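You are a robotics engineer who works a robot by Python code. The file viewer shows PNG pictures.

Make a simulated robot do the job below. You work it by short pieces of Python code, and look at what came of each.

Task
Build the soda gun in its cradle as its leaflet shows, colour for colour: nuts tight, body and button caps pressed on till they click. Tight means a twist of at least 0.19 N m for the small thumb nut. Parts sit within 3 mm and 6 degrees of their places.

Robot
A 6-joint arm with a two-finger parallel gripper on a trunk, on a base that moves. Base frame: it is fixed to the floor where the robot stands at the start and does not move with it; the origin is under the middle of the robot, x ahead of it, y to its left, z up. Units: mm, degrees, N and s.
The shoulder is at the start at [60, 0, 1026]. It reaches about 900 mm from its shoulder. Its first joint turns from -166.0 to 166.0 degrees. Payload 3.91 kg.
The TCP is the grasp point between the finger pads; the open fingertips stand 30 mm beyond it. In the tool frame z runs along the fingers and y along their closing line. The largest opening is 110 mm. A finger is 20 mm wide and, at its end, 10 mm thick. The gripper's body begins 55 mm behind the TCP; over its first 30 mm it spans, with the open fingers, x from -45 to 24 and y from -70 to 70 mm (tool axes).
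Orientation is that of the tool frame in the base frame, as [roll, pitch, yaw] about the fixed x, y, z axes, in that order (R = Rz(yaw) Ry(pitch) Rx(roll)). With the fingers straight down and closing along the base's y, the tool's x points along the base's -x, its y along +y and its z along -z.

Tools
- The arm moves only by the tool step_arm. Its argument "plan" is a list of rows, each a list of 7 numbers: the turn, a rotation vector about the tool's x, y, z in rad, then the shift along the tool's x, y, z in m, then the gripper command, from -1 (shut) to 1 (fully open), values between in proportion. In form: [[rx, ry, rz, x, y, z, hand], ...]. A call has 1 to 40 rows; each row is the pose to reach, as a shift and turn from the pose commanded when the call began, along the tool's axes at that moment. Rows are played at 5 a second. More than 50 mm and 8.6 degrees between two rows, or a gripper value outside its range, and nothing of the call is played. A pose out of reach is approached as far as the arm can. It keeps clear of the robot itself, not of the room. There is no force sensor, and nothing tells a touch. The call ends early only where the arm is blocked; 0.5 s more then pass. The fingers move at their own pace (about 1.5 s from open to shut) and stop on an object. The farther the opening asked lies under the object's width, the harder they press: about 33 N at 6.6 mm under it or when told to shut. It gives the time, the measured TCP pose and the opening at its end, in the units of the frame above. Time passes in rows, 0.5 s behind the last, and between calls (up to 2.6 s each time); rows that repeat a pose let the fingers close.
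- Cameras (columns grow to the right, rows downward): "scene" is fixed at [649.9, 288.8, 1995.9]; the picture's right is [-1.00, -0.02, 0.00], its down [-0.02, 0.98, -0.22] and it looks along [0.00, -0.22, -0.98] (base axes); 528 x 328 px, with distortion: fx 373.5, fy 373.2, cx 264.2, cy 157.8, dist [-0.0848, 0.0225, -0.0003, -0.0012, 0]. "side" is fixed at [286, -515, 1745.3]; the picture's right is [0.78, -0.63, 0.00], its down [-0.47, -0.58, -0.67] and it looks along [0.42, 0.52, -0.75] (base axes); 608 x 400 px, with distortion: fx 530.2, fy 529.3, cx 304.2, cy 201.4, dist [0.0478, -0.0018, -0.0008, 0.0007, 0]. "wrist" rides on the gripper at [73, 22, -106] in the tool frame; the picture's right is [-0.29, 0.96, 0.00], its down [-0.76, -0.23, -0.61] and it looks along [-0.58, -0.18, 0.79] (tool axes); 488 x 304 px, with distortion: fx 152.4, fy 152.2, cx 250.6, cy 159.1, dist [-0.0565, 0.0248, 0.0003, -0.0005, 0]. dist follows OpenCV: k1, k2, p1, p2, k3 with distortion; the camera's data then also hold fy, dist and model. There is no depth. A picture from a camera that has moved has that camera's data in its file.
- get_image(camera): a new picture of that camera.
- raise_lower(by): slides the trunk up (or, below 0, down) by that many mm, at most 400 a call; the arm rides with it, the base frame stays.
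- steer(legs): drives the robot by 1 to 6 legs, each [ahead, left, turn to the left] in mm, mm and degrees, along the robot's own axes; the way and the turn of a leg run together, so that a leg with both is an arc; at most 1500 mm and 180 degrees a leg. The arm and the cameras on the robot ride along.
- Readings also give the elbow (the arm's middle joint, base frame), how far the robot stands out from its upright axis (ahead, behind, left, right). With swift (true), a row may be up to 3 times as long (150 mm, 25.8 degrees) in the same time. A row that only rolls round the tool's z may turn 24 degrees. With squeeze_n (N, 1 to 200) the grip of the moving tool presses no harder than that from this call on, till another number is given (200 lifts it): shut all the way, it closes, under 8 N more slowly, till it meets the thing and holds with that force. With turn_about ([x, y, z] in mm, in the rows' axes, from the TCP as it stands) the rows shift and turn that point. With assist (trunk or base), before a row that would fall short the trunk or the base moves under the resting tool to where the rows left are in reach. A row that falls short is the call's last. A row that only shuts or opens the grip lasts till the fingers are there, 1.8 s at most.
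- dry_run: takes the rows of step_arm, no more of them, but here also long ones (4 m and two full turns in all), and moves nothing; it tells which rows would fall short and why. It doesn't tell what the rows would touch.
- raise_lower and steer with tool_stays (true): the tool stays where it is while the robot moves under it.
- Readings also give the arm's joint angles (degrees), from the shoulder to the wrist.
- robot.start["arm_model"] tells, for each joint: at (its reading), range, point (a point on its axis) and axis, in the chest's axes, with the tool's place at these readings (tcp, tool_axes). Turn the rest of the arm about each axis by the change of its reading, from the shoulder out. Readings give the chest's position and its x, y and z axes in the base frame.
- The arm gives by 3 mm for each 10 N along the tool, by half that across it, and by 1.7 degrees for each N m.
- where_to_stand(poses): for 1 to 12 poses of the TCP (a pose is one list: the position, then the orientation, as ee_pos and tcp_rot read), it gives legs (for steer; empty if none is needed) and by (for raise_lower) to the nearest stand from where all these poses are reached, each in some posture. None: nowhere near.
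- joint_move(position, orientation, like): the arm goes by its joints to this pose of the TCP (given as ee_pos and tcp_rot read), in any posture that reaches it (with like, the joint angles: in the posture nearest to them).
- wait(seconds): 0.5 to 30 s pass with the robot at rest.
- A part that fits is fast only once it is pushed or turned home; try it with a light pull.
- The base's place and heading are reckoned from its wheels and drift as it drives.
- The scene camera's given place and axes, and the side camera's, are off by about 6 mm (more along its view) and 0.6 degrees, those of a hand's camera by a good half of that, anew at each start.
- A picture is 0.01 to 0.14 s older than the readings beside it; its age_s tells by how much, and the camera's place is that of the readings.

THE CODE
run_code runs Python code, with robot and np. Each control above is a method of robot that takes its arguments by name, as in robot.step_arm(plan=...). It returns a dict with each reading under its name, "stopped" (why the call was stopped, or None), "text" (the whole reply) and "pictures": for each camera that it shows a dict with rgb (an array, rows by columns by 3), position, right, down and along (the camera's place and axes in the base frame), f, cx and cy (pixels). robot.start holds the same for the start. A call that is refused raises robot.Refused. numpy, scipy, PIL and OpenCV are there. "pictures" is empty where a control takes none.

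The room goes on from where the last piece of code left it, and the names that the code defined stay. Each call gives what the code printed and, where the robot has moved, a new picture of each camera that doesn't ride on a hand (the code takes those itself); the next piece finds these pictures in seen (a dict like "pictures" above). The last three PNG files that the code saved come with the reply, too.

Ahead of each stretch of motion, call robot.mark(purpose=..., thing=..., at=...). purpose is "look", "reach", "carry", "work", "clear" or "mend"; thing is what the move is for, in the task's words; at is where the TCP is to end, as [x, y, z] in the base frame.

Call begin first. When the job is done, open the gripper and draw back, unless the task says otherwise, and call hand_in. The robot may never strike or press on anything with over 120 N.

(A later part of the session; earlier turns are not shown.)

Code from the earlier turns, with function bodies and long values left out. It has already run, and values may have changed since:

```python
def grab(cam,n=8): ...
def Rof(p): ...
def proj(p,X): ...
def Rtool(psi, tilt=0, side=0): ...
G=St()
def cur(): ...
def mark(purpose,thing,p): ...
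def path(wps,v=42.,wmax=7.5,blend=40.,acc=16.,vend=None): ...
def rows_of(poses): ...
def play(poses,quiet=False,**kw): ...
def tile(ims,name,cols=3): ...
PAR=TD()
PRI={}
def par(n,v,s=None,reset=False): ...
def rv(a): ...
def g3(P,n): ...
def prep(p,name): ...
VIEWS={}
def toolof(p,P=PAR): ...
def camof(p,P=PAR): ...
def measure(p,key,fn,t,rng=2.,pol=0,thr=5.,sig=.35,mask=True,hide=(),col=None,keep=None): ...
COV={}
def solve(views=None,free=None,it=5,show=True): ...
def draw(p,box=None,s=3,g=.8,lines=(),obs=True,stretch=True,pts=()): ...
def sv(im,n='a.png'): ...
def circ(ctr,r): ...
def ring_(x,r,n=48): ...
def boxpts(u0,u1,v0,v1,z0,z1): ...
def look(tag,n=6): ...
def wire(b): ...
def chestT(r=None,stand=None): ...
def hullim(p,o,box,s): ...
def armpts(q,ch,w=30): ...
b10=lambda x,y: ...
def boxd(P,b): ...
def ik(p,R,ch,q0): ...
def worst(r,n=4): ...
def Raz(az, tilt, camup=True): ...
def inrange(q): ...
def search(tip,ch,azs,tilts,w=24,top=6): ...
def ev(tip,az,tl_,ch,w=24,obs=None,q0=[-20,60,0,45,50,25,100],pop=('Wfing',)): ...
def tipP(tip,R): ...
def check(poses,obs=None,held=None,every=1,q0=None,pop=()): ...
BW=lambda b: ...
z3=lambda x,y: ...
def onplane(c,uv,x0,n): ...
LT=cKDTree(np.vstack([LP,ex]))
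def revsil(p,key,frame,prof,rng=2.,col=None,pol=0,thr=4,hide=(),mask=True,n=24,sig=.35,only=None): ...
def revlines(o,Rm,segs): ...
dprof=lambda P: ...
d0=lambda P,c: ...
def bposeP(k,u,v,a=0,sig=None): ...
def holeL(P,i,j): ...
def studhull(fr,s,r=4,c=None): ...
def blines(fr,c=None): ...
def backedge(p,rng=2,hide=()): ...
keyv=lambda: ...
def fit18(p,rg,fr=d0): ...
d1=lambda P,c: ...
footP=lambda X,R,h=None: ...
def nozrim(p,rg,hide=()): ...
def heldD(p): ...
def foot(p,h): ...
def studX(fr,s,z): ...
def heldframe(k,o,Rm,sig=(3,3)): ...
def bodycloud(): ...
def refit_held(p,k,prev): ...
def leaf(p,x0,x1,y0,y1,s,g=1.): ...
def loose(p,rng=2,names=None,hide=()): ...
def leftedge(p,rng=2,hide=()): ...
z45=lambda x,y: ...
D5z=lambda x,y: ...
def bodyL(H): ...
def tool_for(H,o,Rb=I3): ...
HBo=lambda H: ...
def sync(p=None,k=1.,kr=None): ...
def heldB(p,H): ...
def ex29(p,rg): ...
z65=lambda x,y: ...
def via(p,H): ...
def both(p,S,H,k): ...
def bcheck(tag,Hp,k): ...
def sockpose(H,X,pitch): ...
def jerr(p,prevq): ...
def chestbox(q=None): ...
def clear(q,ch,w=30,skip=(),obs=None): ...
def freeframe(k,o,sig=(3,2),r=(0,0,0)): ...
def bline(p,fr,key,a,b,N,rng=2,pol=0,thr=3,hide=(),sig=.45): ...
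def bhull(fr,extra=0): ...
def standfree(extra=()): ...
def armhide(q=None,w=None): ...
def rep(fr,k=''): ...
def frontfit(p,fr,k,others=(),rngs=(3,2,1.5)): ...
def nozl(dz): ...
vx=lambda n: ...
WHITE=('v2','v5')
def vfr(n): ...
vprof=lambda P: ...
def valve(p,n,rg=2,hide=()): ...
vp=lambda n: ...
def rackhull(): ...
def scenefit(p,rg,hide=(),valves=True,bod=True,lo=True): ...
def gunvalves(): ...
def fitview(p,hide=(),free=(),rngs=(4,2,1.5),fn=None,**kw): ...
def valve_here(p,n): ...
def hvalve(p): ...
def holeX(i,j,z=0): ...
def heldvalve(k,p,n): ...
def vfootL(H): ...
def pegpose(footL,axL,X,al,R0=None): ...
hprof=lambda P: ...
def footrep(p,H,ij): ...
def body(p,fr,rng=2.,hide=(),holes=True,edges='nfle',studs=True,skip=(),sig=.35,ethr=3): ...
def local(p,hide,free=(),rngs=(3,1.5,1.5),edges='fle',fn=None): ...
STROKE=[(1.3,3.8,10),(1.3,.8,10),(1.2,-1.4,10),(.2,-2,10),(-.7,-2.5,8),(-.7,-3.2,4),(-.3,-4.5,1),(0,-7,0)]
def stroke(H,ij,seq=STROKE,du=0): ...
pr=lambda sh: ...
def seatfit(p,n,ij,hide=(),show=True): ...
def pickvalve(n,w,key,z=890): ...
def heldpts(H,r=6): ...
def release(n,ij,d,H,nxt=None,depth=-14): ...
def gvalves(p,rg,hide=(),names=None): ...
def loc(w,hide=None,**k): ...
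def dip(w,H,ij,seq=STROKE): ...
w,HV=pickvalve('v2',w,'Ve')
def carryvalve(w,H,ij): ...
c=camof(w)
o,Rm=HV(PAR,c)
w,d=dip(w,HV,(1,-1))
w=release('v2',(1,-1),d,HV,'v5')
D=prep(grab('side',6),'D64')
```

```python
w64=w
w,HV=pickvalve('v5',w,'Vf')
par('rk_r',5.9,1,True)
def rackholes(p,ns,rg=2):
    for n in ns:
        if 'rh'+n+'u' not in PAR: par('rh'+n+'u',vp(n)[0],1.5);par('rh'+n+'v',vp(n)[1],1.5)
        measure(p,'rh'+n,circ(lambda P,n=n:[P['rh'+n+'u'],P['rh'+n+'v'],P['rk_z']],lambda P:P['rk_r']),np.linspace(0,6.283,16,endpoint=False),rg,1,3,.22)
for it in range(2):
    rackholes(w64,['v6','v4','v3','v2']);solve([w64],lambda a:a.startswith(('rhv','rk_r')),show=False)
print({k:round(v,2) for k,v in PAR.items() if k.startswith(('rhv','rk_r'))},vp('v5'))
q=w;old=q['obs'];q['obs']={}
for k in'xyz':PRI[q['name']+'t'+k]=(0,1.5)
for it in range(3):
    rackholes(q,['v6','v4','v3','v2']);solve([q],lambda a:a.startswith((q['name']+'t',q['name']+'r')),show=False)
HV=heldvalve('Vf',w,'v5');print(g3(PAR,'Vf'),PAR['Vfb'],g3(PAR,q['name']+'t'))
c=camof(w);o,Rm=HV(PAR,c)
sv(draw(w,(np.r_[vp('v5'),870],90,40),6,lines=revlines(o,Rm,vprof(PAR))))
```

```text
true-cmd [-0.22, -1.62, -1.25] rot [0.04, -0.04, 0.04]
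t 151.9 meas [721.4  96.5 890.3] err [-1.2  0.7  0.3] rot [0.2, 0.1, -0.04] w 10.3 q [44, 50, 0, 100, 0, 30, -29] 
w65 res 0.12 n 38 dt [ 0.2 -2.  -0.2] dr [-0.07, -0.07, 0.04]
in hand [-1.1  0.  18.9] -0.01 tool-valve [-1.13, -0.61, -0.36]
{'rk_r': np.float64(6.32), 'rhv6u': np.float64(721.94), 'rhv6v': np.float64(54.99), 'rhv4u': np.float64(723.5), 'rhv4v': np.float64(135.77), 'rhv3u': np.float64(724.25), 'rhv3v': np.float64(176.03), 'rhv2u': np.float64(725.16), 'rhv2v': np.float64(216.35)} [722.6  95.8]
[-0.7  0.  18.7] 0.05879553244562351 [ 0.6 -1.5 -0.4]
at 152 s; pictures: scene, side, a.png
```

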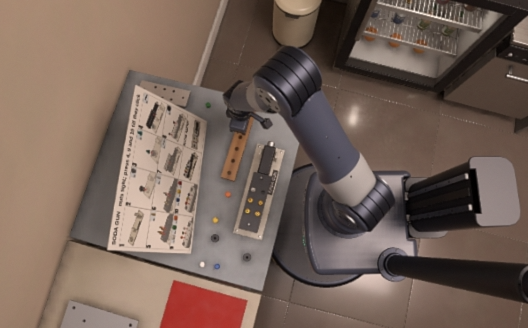

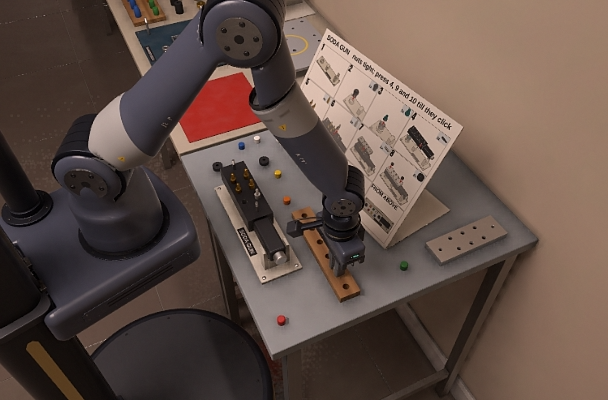

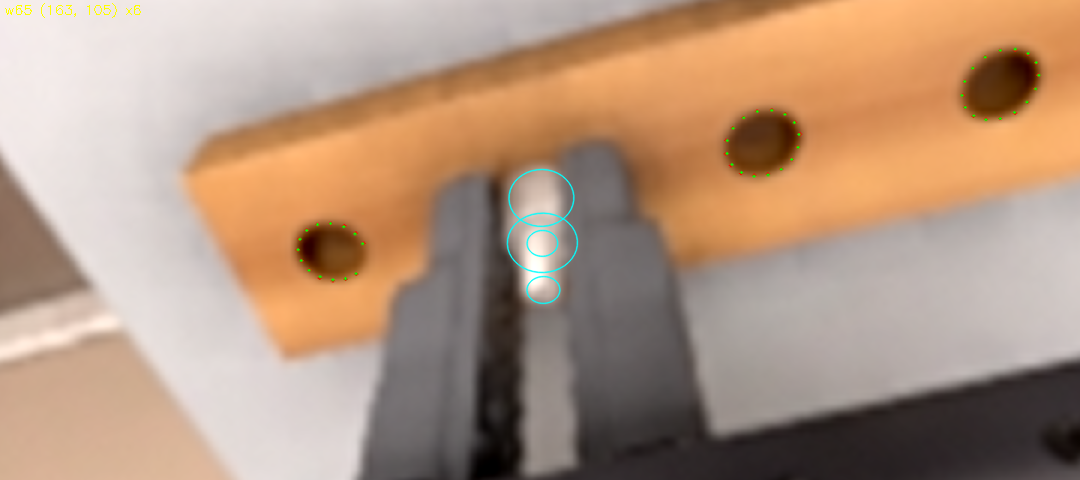

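```python
w=carryvalve(w,HV,(-1,-1))
c=camof(w);o,Rm=HV(PAR,c)
sv(draw(w,(holeX(-1,-1),100,55),6,lines=revlines(o,Rm,[(-27,5.7,0,5.7),(0,2.5,13.5,2.5)])))
```

```text
true-cmd [-0.72, -0.02, -0.54] rot [0.19, 0.06, 0.03]
17 rows; max dq 13 qmin [13.0, 17.0, 0.0, 103.0, -0.0, 22.0, -35.0] qmax [43.0, 39.0, 0.0, 131.0, 23.0, 45.0, 2.0] end [13.0, 27.0, 0.0, 131.0, -0.0, 22.0, 2.0]
   headfing:8@16 v6fing:10@16 s2fing:11@12 v2fing:15@8 s2held:17@4 v4fing:18@16 v2held:19@8
t 155.1 meas [606.  293.5 970.1] err [0.1 2.1 0.3] rot [0.1, -0.06, -0.15] w 10.3 q [22, 24, 0, 131, 22, 28, -27] 
w66 res 0.16 n 116 dt [0.14, 0.68, -0.91] dr [0.06, -0.04, 0.03] sd [np.float64(0.21), np.float64(0.14), np.float64(0.33)]
foot - hole [0.82, 4.4, 7.72]
at 155 s; pictures: scene, side, a.png
```

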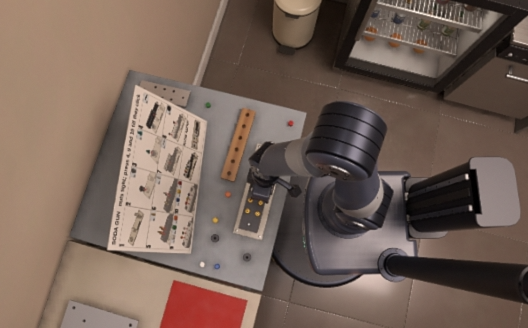

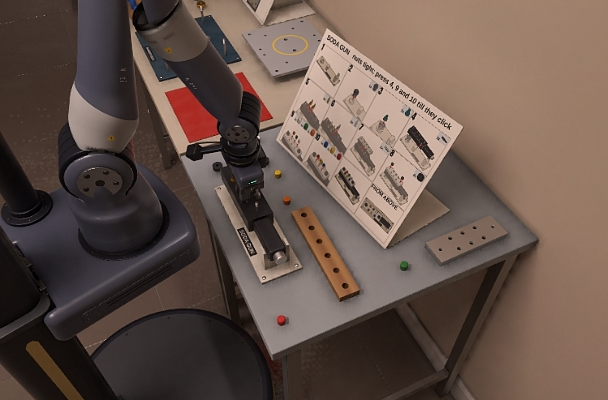

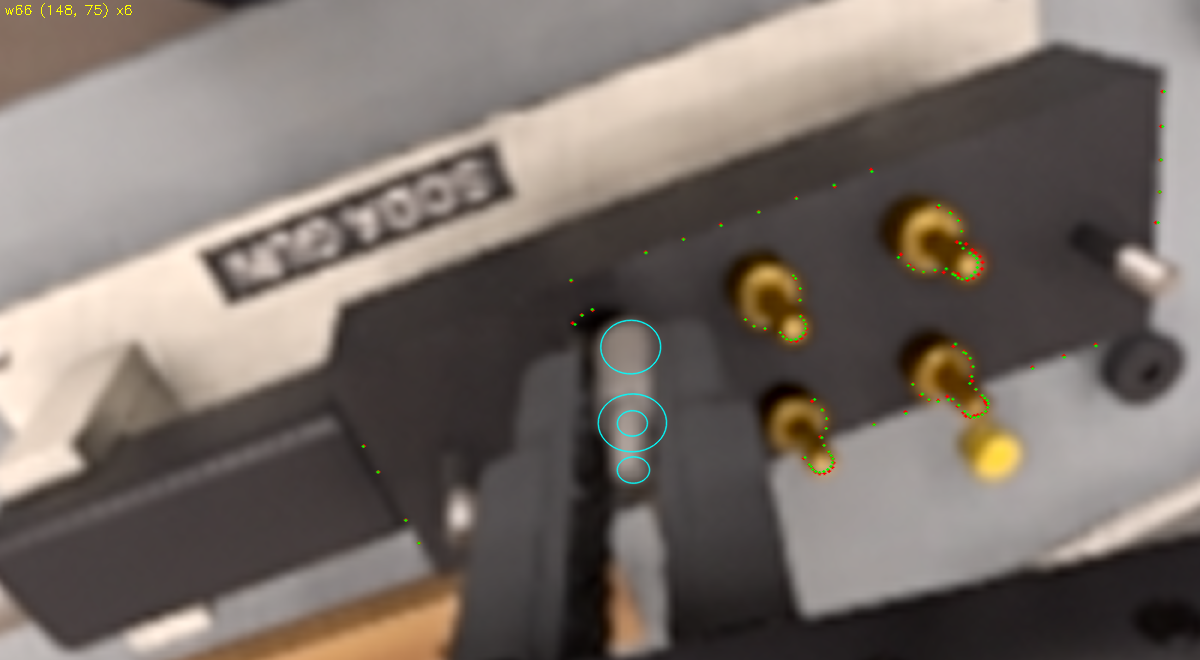

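```python
w,d=dip(w,HV,(-1,-1),[(1.3,5.5,10)]+STROKE)
```

```text
true-cmd [0.68, 3.06, -0.29] rot [0.1, -0.14, -0.12]
t 157.5 meas [608.7 297.6 956.5] err [ 2.8 -0.6  1. ] rot [-0.0, -0.16, -0.14] w 10.3 q [13, 27, 0, 131, 0, 22, 2] 
w67 res 0.26 n 123 dt [-0.26, 0.17, -1.64] dr [0.1, -0.06, -0.02] sd [np.float64(0.23), np.float64(0.1), np.float64(0.33)]
foot - hole [1.12, -0.38, -7.66]
at 157 s; pictures: scene, side, a.png
```

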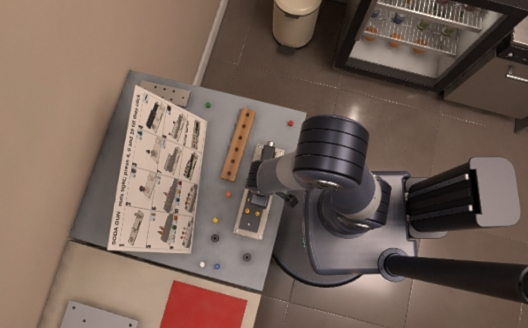

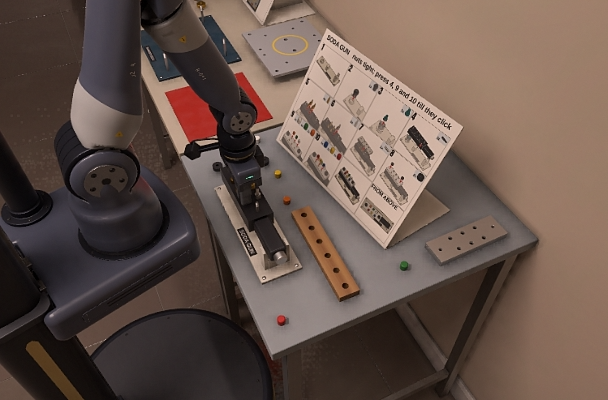

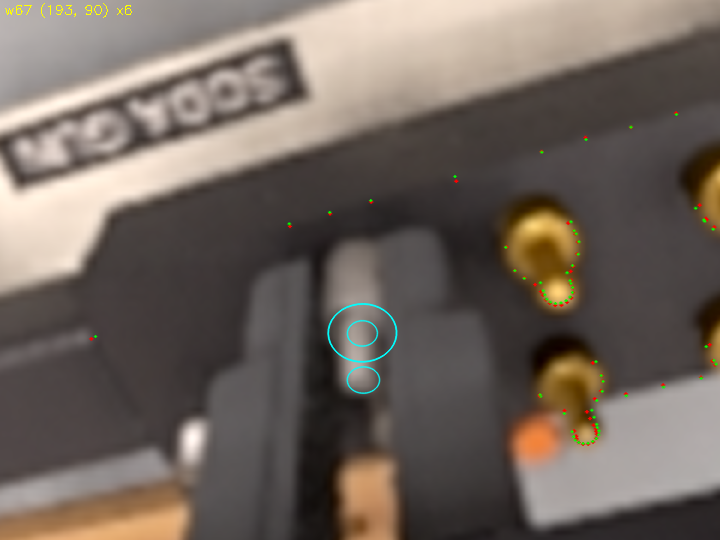

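```python
release('v5',(-1,-1),d,HV,None)
D=prep(grab('side',10),'D65');S=prep(grab('scene',10),'S65')
pc=np.array([1010,53,855.])
print([ (n,VIEWS[n].get('tag')) for n in VIEWS if n.startswith('w')][:45])
ims=[draw(D,(pc,50,34),10),draw(S,(pc,36,30),11)]
tile(ims,'a.png',2)
```

```text
t 158.1 meas [606.8 298.3 951.2] err [ 1.4 -0.   1.2] rot [-0.0, -0.16, -0.14] w 18.4 q [13, 28, 0, 131, 0, 21, 2] 
[('w1', 'noz1'), ('w0', 'start'), ('w2', 'noz2'), ('w3', 'nozgrip'), ('w4', 'ring1'), ('w5', 'ring2'), ('w6', 'ring3'), ('w7', 'ring4'), ('w8', 'ring5'), ('w9', 'ring6'), ('w10', 'ring7'), ('w11', 'ring8'), ('w12', 'ring9'), ('w13', 'ring10'), ('w14', 'travel0'), ('w15', 'travel1'), ('w16', 'travel2'), ('w17', 'diff1'), ('w18', 'diff2'), ('w19', 'diff3'), ('w20', 'diff4'), ('w21', 'diff5'), ('w22', 'diff6'), ('w23', 'diff7'), ('w24', 'stud1'), ('w25', 'stud2'), ('w26', 'stud3'), ('w27', 'stud4'), ('w28', 'F1'), ('w29', 'body1'), ('w30', 'body2'), ('w31', 'body3'), ('w32', 'body4'), ('w33', 'body5'), ('w34', 'body6'), ('w35', 'body7'), ('w36', 'body8'), ('w37', 'press1'), ('w38', 'press2'), ('w39', 'press3'), ('w40', 'pull1'), ('w41', 'seat'), ('w42', 'v1a'), ('w43', 'v1b'), ('w44', 'v1c')]
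at 158 s; pictures: scene, side, a.png
```

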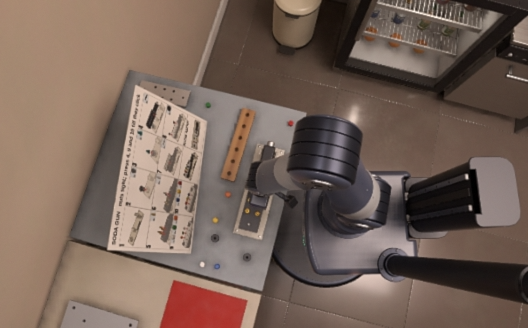

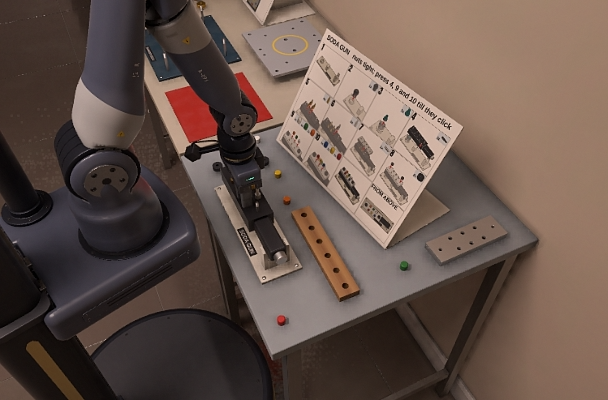

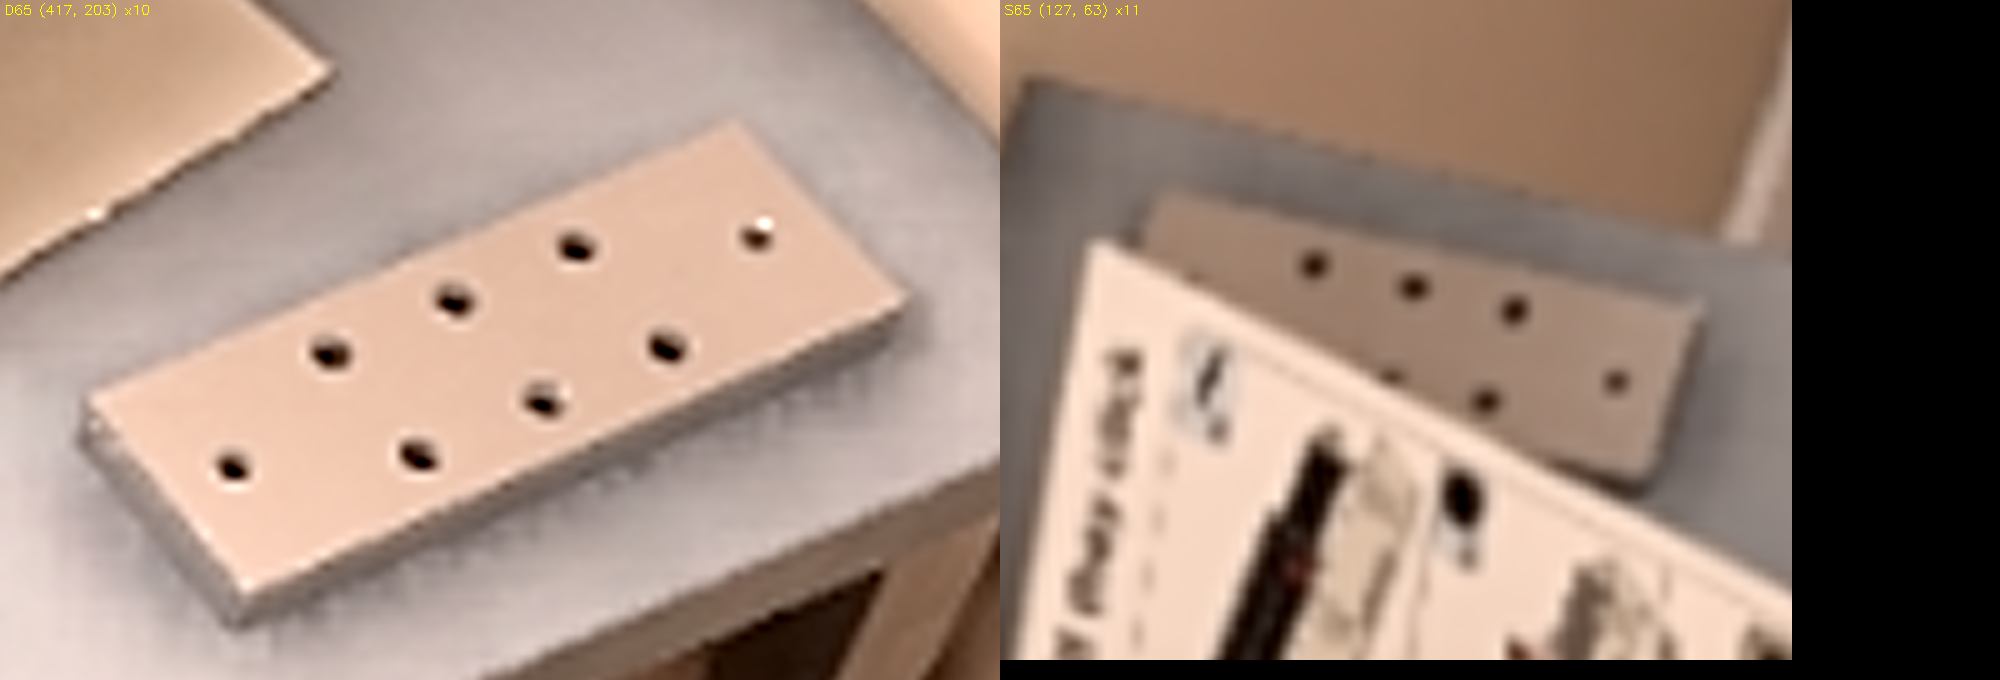

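```python
par('p_hw',28,1.5,True);par('p_hl',85,1.5,True);par('p_t',15,2,True);par('p_hr',3.7,1,True);par('p_sr',3.4,1,True)
par('P0u',1009.3,4,True);par('P0v',53,4,True);par('P0a',1.,2,True)
# plate frame: origin top centre, y along the long axis
P0=lambda P,c:(np.array([P['P0u'],P['P0v'],P['zt']+P['p_t']]),rv([0,0,P['P0a']-90]))
def plate(p,fr,rng=2.,hide=(),sig=.35,holes=True,bottom=True,ethr=4,hsig=.35):
    c=camof(p);o,Rm=fr(PAR,c);d=Rm.T@(c['position']-o);n=0
    W=lambda P,c,L:(lambda o,Rm:L@Rm.T+o)(*fr(P,c))
    tt=np.linspace(0,2*np.pi,12,endpoint=False)
    if holes:
        for i in(-1,1):
            for j in(-1,0,1):
                n+=measure(p,f'ph{i}{j}',lambda P,c,t,i=i,j=j:W(P,c,np.array([i*P['b_px'],j*P['b_py'],0])+P['p_hr']*np.c_[np.cos(t),np.sin(t),0*t]),tt,min(rng,2),1,3,hsig,hide=hide)
            n+=measure(p,f'ps{i}',lambda P,c,t,i=i:W(P,c,np.array([0,i*P['b_sy'],0])+P['p_sr']*np.c_[np.cos(t),np.sin(t),0*t]),tt,min(rng,2),1,3,hsig,hide=hide)
    for k,a,b,N,vis in[('n',(-1,-1),(-1,1),24,d[0]<-30),('l',(-1,1),(1,1),10,d[1]>87),('f',(1,1),(1,-1),24,d[0]>30),('e',(1,-1),(-1,-1),10,d[1]<-87)]:
        for lv in([0,1] if vis and bottom else [0]):
            n+=measure(p,f'pe{k}{lv}',lambda P,c,t,a=a,b=b,lv=lv:W(P,c,np.c_[(a[0]+(b[0]-a[0])*t)*P['p_hw'],(a[1]+(b[1]-a[1])*t)*P['p_hl'],-lv*P['p_t']+0*t]),np.linspace(.06,.94,N),rng,0,ethr,sig*(1+lv),hide=hide)
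    return n
def plines(fr,c=None):
    o,Rm=fr(PAR,c);P=PAR
    L=wire(boxpts(-P['p_hw'],P['p_hw'],-P['p_hl'],P['p_hl'],-P['p_t'],0))+[ring_([i*P['b_px'],j*P['b_py'],0],P['p_hr']) for i in(-1,1) for j in(-1,0,1)]+[ring_([0,s*P['b_sy'],0],P['p_sr']) for s in(-1,1)]
    return [l@Rm.T+o for l in L]
vis=[]
for n,p in VIEWS.items():
    if n.startswith('w') and 'tm' in p:
        c=camof(p);cc=Rof(c)@(pc-c['position'])
        if cc[2]>0 and np.hypot(cc[0],cc[1])<1.6*cc[2]: vis.append((n,round(np.linalg.norm(cc)),proj(c,pc)[0].round().tolist()))
print(vis)
ims=[draw(VIEWS[n],(pc,50,35),4,lines=plines(P0),obs=False) for n,_,_ in vis if _ is not None][:20]
tile(ims,'a.png',5)
```

```text
[('w1', 491, [277.0, 230.0]), ('w0', 909, [297.0, 225.0]), ('w2', 473, [281.0, 248.0]), ('w3', 464, [283.0, 259.0]), ('w4', 622, [189.0, 253.0]), ('w5', 612, [187.0, 263.0]), ('w6', 612, [187.0, 264.0]), ('w7', 614, [187.0, 265.0]), ('w8', 613, [186.0, 266.0]), ('w9', 612, [186.0, 266.0]), ('w10', 610, [186.0, 266.0]), ('w11', 611, [186.0, 266.0]), ('w12', 610, [186.0, 269.0]), ('w13', 608, [185.0, 270.0]), ('w14', 1129, [206.0, 242.0]), ('w15', 795, [241.0, 212.0]), ('w16', 680, [245.0, 193.0]), ('w17', 223, [268.0, 210.0]), ('w18', 201, [277.0, 289.0]), ('w19', 201, [277.0, 290.0]), ('w27', 230, [251.0, 246.0]), ('w37', 630, [405.0, 141.0]), ('w38', 603, [418.0, 148.0]), ('w39', 603, [418.0, 148.0]), ('w40', 603, [417.0, 147.0]), ('w41', 603, [418.0, 148.0]), ('w42', 463, [211.0, 241.0]), ('w43', 451, [206.0, 256.0]), ('w44', 590, [189.0, 261.0]), ('w45', 598, [194.0, 247.0]), ('w46', 596, [194.0, 249.0]), ('w47', 610, [197.0, 239.0]), ('w48', 430, [238.0, 238.0]), ('w49', 418, [237.0, 253.0]), ('w50', 614, [194.0, 264.0]), ('w51', 621, [199.0, 252.0]), ('w52', 421, [253.0, 236.0]), ('w53',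 407, [253.0, 250.0]), ('w54', 573, [198.0, 258.0]), ('w55', 582, [204.0, 245.0]), ('w56', 412, [286.0, 232.0]), ('w57', 397, [288.0, 245.0]), ('w58', 599, [203.0, 261.0]), ('w59', 606, [208.0, 249.0]), ('w60', 446, [224.0, 239.0]), ('w61', 432, [222.0, 254.0]), ('w62', 562, [208.0, 255.0]), ('w63', 565, [213.0, 246.0]), ('w64', 413, [270.0, 234.0]), ('w65', 399, [271.0, 249.0]), ('w66', 586, [211.0, 259.0]), ('w67', 589, [217.0, 249.0])]
at 158 s; pictures: a.png
```

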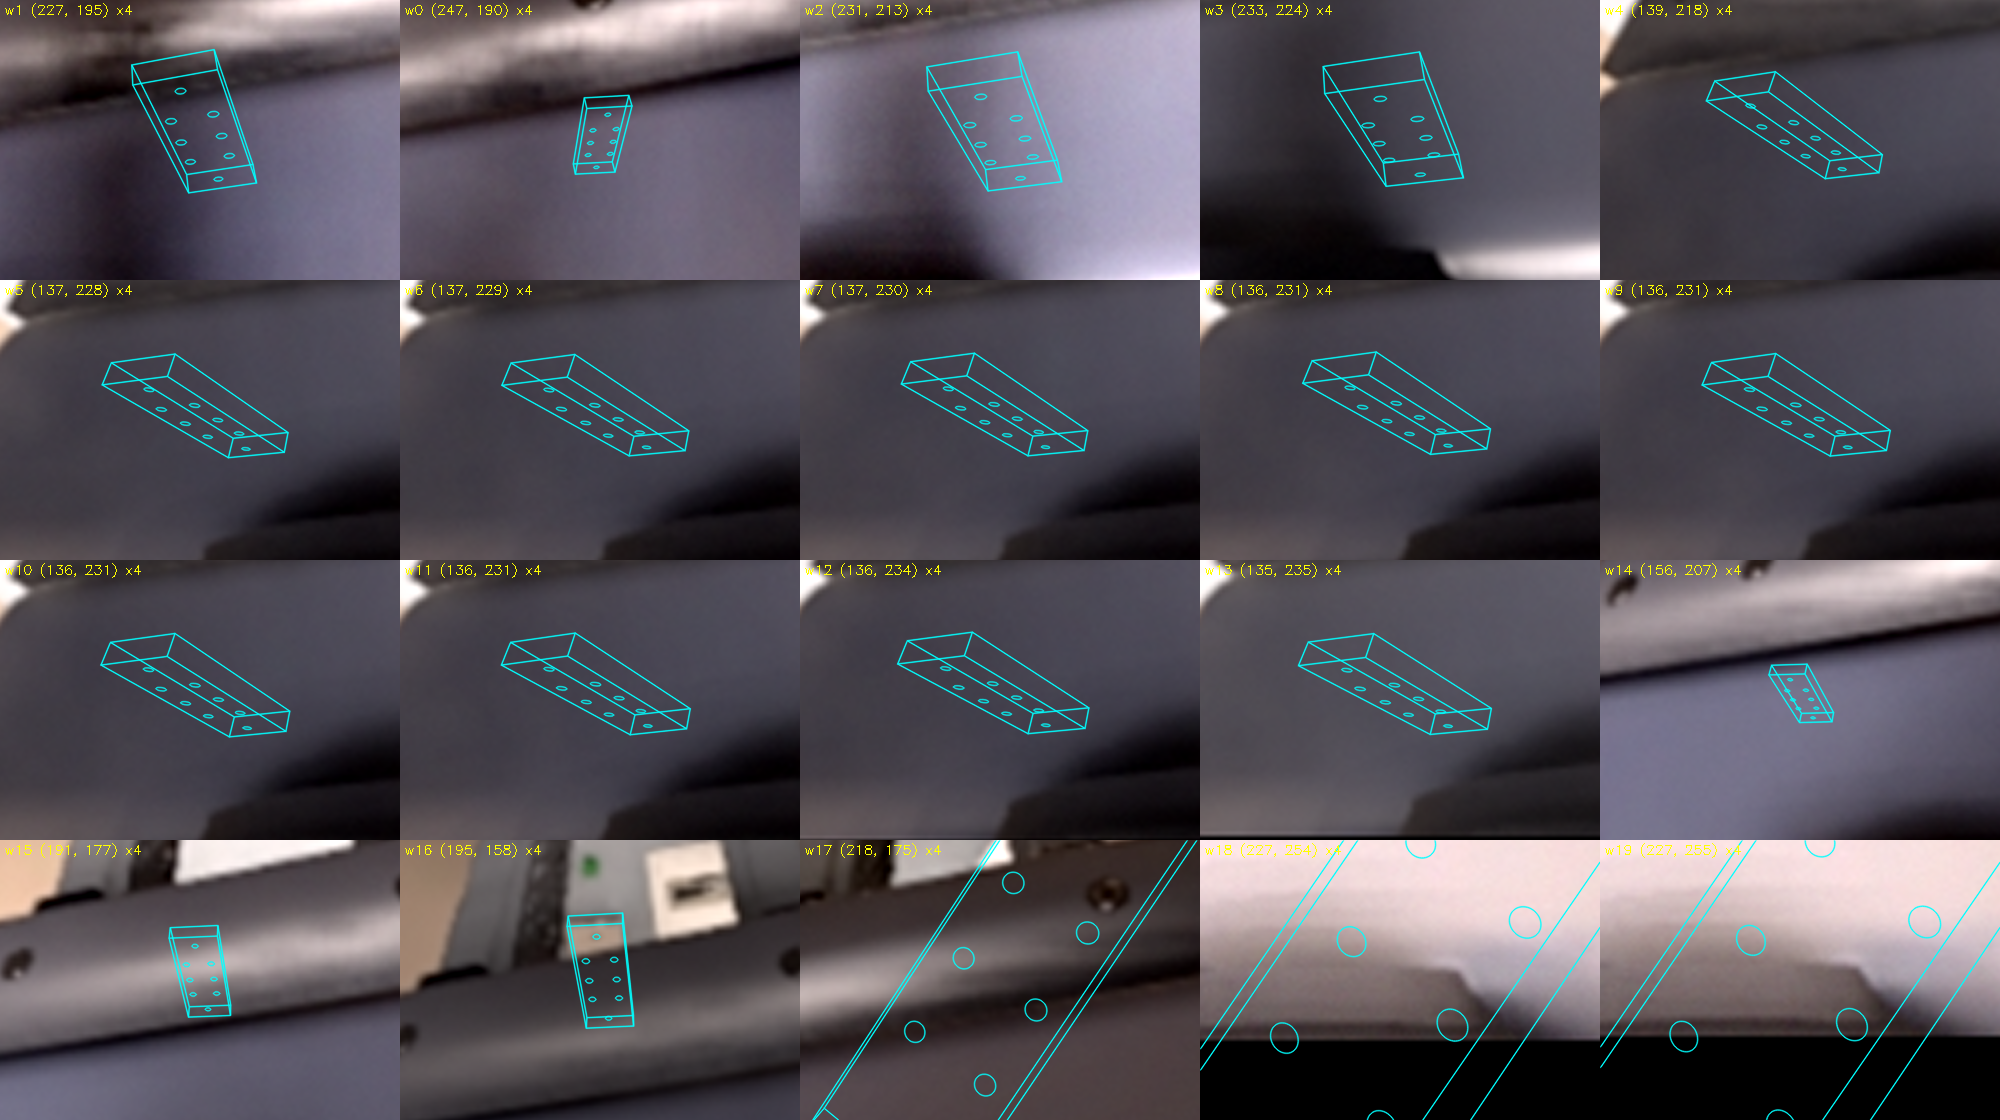

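```python
leafhull=LT.data[::50]
for it,rg in enumerate((2.5,1.5,1.5)):
    plate(D,P0,rg);plate(S,P0,rg,hide=[leafhull])
    solve([D,S],lambda a:a.startswith(('P0','p_')),show=True)
print({k:(round(PAR[k],2),round(COV[k],2)) for k in PAR if k.startswith(('P0','p_')) and k in COV})
tile([draw(D,(pc,50,34),10),draw(S,(pc,36,30),11)],'a.png',2)
tip=np.array([PAR['P0u'],PAR['P0v'],842.5])
for psi,tl in((180,0),(180,10),(180,15),(180,20),(180,25),(180,30),(0,-10),(0,-20),(0,-30)):
    R=Rtool(psi+PAR['P0a'],tl);print(psi,tl);
    q0=np.array([35,70,0,50,0,45,-20 if psi==180 else 160.])
    check([(tipP(tip,R),R,75),(tipP(tip,R)+[0,0,40],R,75)],q0=q0,pop=('platefing','Tfing'))
```

```text
D65:0.16/194 S65:0.17/161
D65:0.16/197 S65:0.17/166
D65:0.16/197 S65:0.17/166
{'p_hw': (np.float64(28.09), np.float64(0.16)), 'p_hl': (np.float64(85.03), np.float64(0.17)), 'p_t': (np.float64(14.55), np.float64(0.23)), 'p_hr': (np.float64(3.39), np.float64(0.1)), 'p_sr': (np.float64(2.79), np.float64(0.17)), 'P0u': (np.float64(1009.32), np.float64(0.16)), 'P0v': (np.float64(53.51), np.float64(0.12)), 'P0a': (np.float64(1.17), np.float64(0.12))}
180 0
2 rows; max dq 34 qmin [35.0, 84.0, 0.0, 16.0, 0.0, 76.0, -21.0] qmax [35.0, 88.0, 0.0, 18.0, 0.0, 78.0, -21.0] end [35.0, 84.0, 0.0, 18.0, 0.0, 78.0, -21.0]
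   Lfore:25@0 Lcam:26@0 Lwrist:33@1 Lpalm:34@1 Lflange:45@1 platepalm:72@0 Lfing:73@1
180 10
2 rows; max dq 14 qmin [37.0, 75.0, 0.0, 36.0, 5.0, 56.0, -25.0] qmax [37.0, 79.0, 0.0, 37.0, 5.0, 59.0, -25.0] end [37.0, 75.0, 0.0, 37.0, 5.0, 59.0, -25.0]
   Lpalm:17@1 Lcam:24@0 Lwrist:29@0 Lfore:37@0 Lflange:40@0 Lfing:62@1 platepalm:66@0
180 15
2 rows; max dq 8 qmin [37.0, 72.0, 0.0, 43.0, 8.0, 47.0, -28.0] qmax [37.0, 76.0, 0.0, 44.0, 8.0, 50.0, -28.0] end [37.0, 72.0, 0.0, 44.0, 8.0, 50.0, -28.0]
   Lpalm:10@1 Lcam:24@0 Lwrist:30@0 Lflange:38@0 Lfore:44@0 Lfing:57@1 platepalm:62@0
180 20
2 rows; max dq 13 qmin [38.0, 70.0, 0.0, 49.0, 12.0, 39.0, -33.0] qmax [38.0, 74.0, 0.0, 50.0, 13.0, 42.0, -32.0] end [38.0, 70.0, 0.0, 50.0, 12.0, 42.0, -32.0]
   Lpalm:7@1 Lcam:23@0 Lwrist:33@0 Lflange:36@0 Lfing:52@1 Lfore:53@0 platepalm:58@0
180 25
2 rows; max dq 20 qmin [39.0, 68.0, 0.0, 54.0, 18.0, 32.0, -40.0] qmax [39.0, 73.0, 0.0, 55.0, 20.0, 35.0, -38.0] end [39.0, 68.0, 0.0, 55.0, 18.0, 35.0, -38.0]
   Lpalm:7@1 Lcam:22@0 Lflange:34@0 Lwrist:37@0 Lfing:48@1 platepalm:53@0 Lblock:58@1
180 30
2 rows; max dq 31 qmin [40.0, 67.0, 0.0, 58.0, 28.0, 25.0, -51.0] qmax [40.0, 72.0, 0.0, 60.0, 31.0, 28.0, -48.0] end [40.0, 67.0, 0.0, 60.0, 28.0, 28.0, -48.0]
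   Lpalm:5@1 Lcam:21@0 Lflange:33@0 Lwrist:43@0 Lfing:45@1 platepalm:48@0 greencam:53@0
0 -10
2 rows; max dq 14 qmin [37.0, 75.0, 0.0, 36.0, 5.0, 56.0, 155.0] qmax [37.0, 79.0, 0.0, 37.0, 5.0, 59.0, 155.0] end [37.0, 75.0, 0.0, 37.0, 5.0, 59.0, 155.0]
   Lpalm:17@1 Lwrist:29@0 Lfore:37@0 Lflange:40@0 Lblock:51@1 Lfing:62@1 platepalm:66@0
0 -20
2 rows; max dq 13 qmin [38.0, 70.0, 0.0, 49.0, 12.0, 39.0, 147.0] qmax [38.0, 74.0, 0.0, 50.0, 13.0, 42.0, 148.0] end [38.0, 70.0, 0.0, 50.0, 12.0, 42.0, 148.0]
   Lpalm:7@1 Lwrist:33@0 Lflange:36@0 Lblock:47@0 Lfing:52@1 Lfore:53@0 platepalm:58@0
0 -30
2 rows; max dq 31 qmin [40.0, 67.0, 0.0, 58.0, 28.0, 25.0, 129.0] qmax [40.0, 72.0, 0.0, 60.0, 31.0, 28.0, 132.0] end [40.0, 67.0, 0.0, 60.0, 28.0, 28.0, 132.0]
   Lpalm:5@1 Lflange:33@0 Lwrist:43@0 Lblock:45@0 Lfing:45@1 platepalm:48@0 plateblock:53@0
at 158 s; pictures: a.png
```

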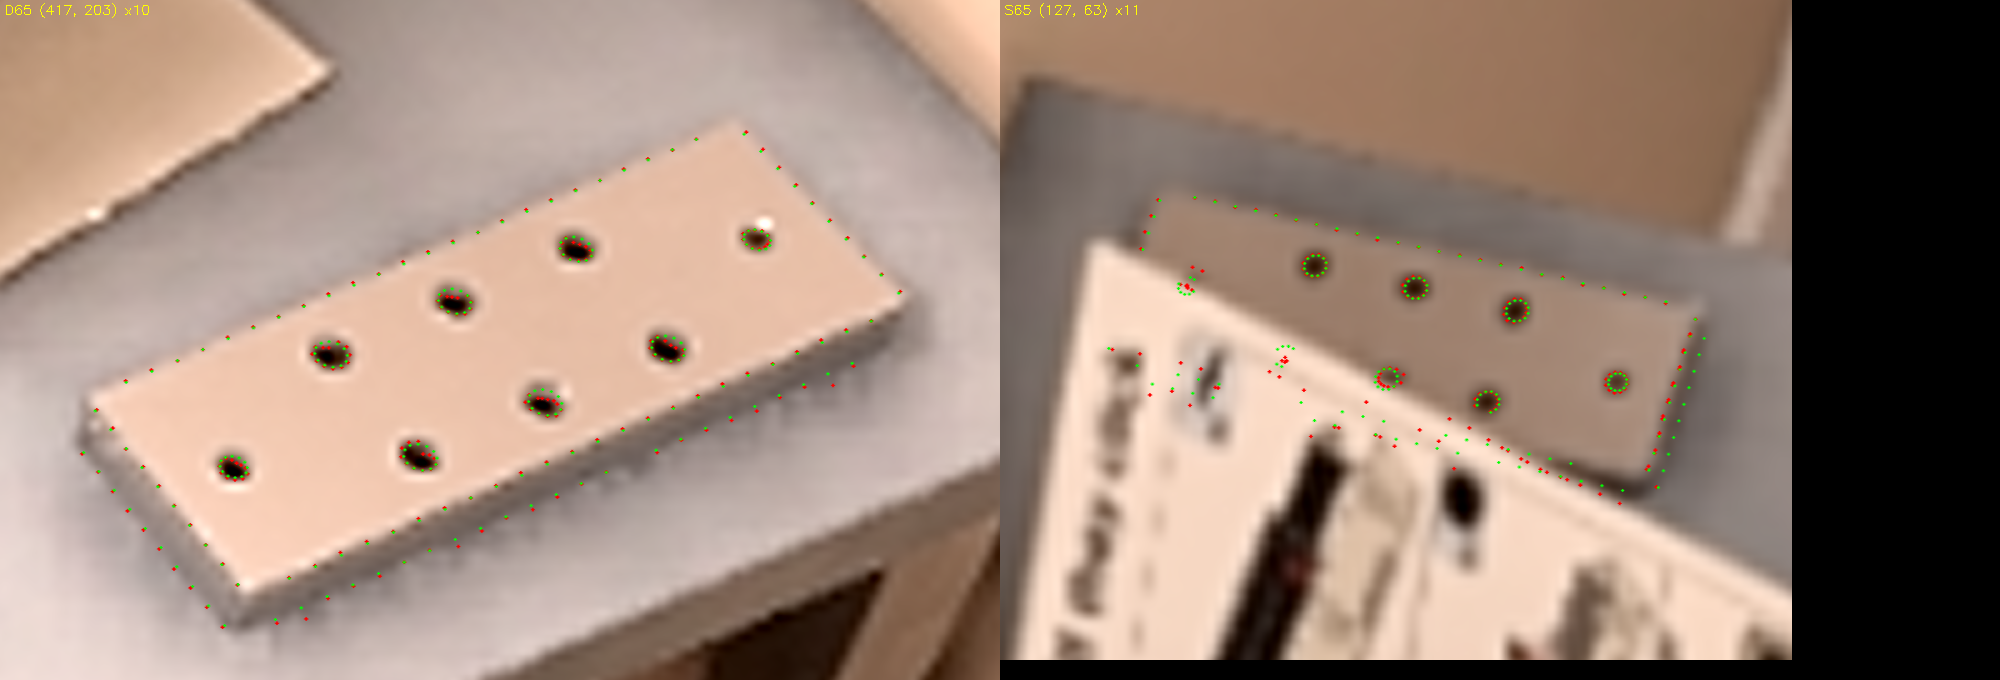

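```python
PAR['p_t']=14.;PRI['p_t']=(14,.4)
Rp=Rtool(180+PAR['P0a'],8);tip=np.array([PAR['P0u'],PAR['P0v'],843.]);Pg=tipP(tip,Rp)
x,R=cur();hov=Pg+[-4,-14,30]
wps=[(x+[0,0,38],R,20),([700,120,1000],Rtool(180,3),45),([860,5,950],Rp,70),(Pg+[-45,-40,45],Rp,76),(hov,Rp,76)]
ps=path(wps,vend=12);q=check(ps[1:]);check(ps[6:],q0=None,pop=())
check([(hov,Rp,76),(Pg+[0,0,14],Rp,74),(Pg,Rp,72)],q0=q,pop=('platefing','Tfing'))
print(robot.dry_run(plan=rows_of(ps+[(Pg,Rp,72)]))['text'])
```

```text
17 rows; max dq 10 qmin [13.0, 21.0, 0.0, 33.0, 0.0, 28.0, -36.0] qmax [46.0, 78.0, 0.0, 131.0, 6.0, 62.0, 1.0] end [38.0, 78.0, 0.0, 33.0, 4.0, 62.0, -25.0]
   v5fing:11@0 s2fing:13@0 v6fing:13@0 platefing:16@16 v2fing:18@0 v4fing:20@0 Lpalm:28@15
12 rows; max dq 31 qmin [38.0, 30.0, 0.0, 33.0, 2.0, 38.0, -36.0] qmax [46.0, 78.0, 0.0, 109.0, 6.0, 62.0, -25.0] end [38.0, 78.0, 0.0, 33.0, 4.0, 62.0, -25.0]
   platefing:16@11 Lpalm:28@10 Tfing:34@11 Lcam:41@11 Lwrist:47@11 Lfing:50@7 Lflange:54@11
3 rows; max dq 2 qmin [36.0, 78.0, 0.0, 33.0, 4.0, 59.0, -25.0] qmax [38.0, 80.0, 0.0, 33.0, 4.0, 62.0, -24.0] end [36.0, 80.0, 0.0, 33.0, 4.0, 59.0, -24.0]
   Lcam:25@2 Lwrist:28@2 Lpalm:29@0 Lfore:35@2 Lflange:40@2 platepalm:68@2 Lfing:68@0
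every row is in reach
at 158 s; pictures: scene, side
```

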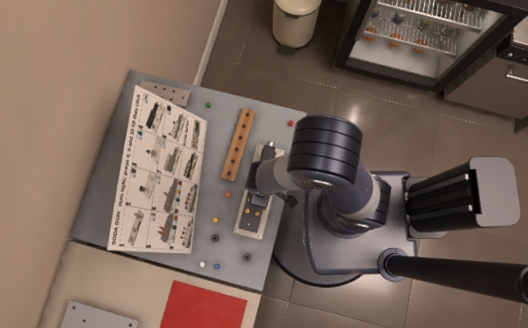

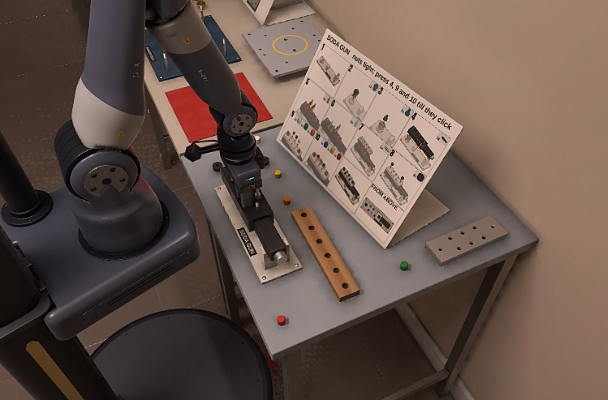

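```python
mark('reach','plate',Pg)
play(ps)
w=look('plate hover');D=prep(grab('side',6),'D66')
for k in'xyz':PRI[w['name']+'t'+k]=(0,3);PRI[w['name']+'r'+k]=(0,.2)
for rg in(5,3,1.5,1.5):
    plate(w,P0,rg,holes=rg<4,hsig=.25);solve([w],lambda a:a.startswith((w['name']+'t',w['name']+'r')),show=True)
print(g3(PAR,w['name']+'t'),g3(PAR,w['name']+'r'),toolof(w)[0]-hov)
sv(draw(w,None,4));sv(draw(D,(holeX(0,0,5),36,30),10),'b.png')
```

```text
t 162.2 meas [1002.2   36.8  904.3] err [ 1.  -2.7  1.6] rot [0.2, 0.1, 0.02] w 76.1 q [38, 77, 0, 33, 4, 62, -25] 
w68:0.10/64
w68:0.21/154
w68:0.16/144
w68:0.16/144
[ 0.2 -1.1 -0.6] [-0.1  0.3  0.1] [ 0.4 -2.9  1.1]
at 162 s; pictures: scene, side, a.png, b.png
```

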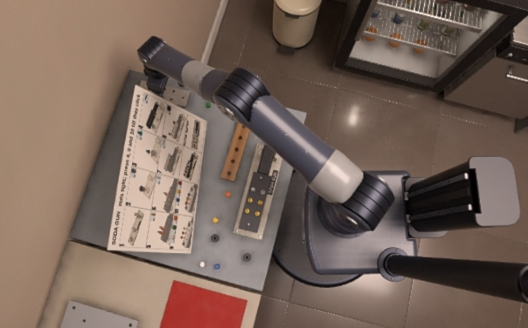

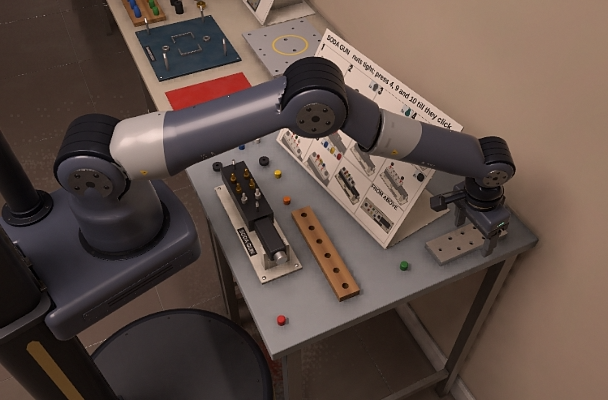

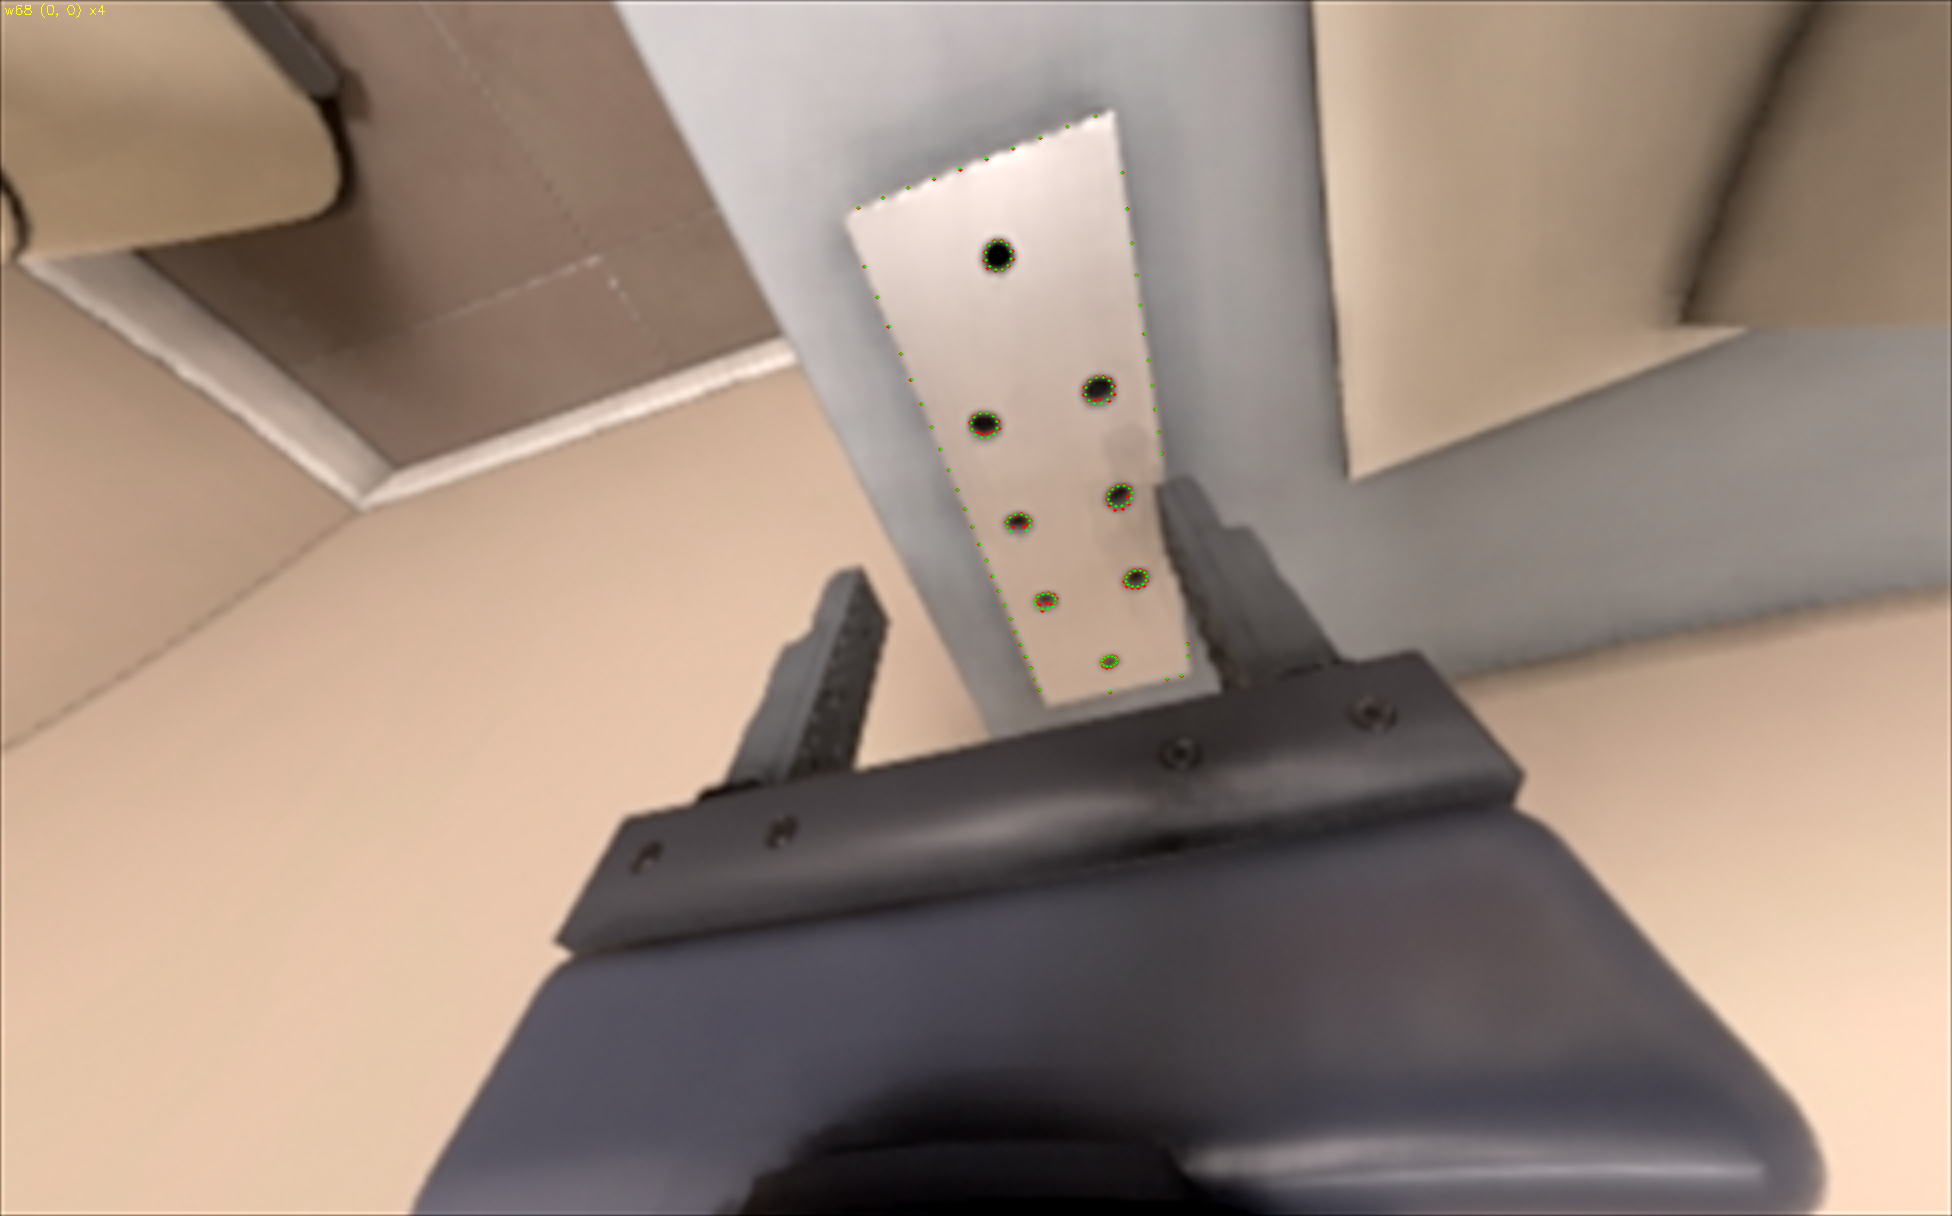

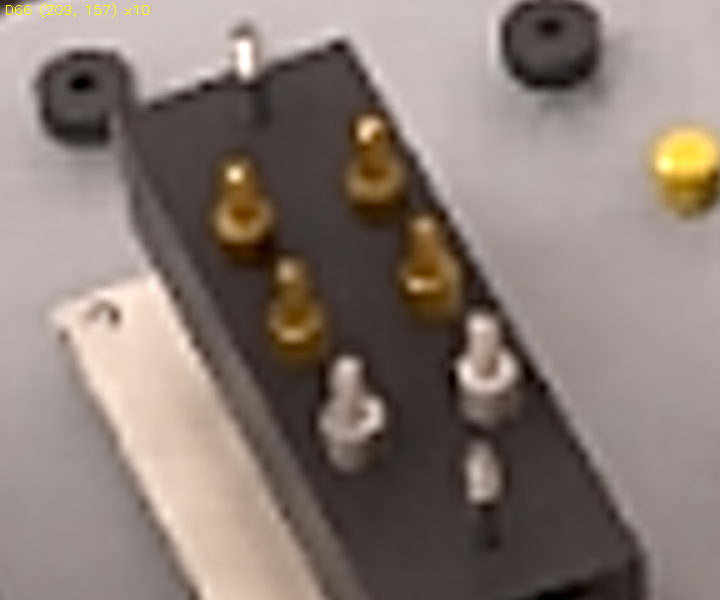

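```python
wp1=w
sync(w,k=(.7,.3,.6),kr=.5)
Pg=tipP([PAR['P0u']+.8,PAR['P0v'],842.8],Rp)
ps=path([(Pg+[0,0,16],Rp,74),(Pg,Rp,68)],v=18,vend=8,blend=8)
play(ps)
w=look('plate astride')
for k in'xyz':PRI[w['name']+'t'+k]=(0,3);PRI[w['name']+'r'+k]=(0,.2)
for rg in(4,2,1.5):
    plate(w,P0,rg,holes=rg<4,hsig=.25);solve([w],lambda a:a.startswith((w['name']+'t',w['name']+'r')),show=False)
print(g3(PAR,w['name']+'t'),g3(PAR,w['name']+'r'),toolof(w)[0]-Pg)
sv(draw(w,(250,100,110,100),5))
```

```text
true-cmd [0.36, -2.92, 1.13] rot [0.05, 0.37, 0.08]
t 164.0 meas [1006.    52.5  873.5] err [ 0.1 -0.9  1. ] rot [0.3, -0.29, -0.06] w 67.8 q [36, 80, 0, 33, 4, 59, -24] 
[ 0.2 -1.2 -2.9] [0.1 0.4 0.2] [-0.2 -2.4 -2.1]
at 164 s; pictures: scene, side, a.png
```

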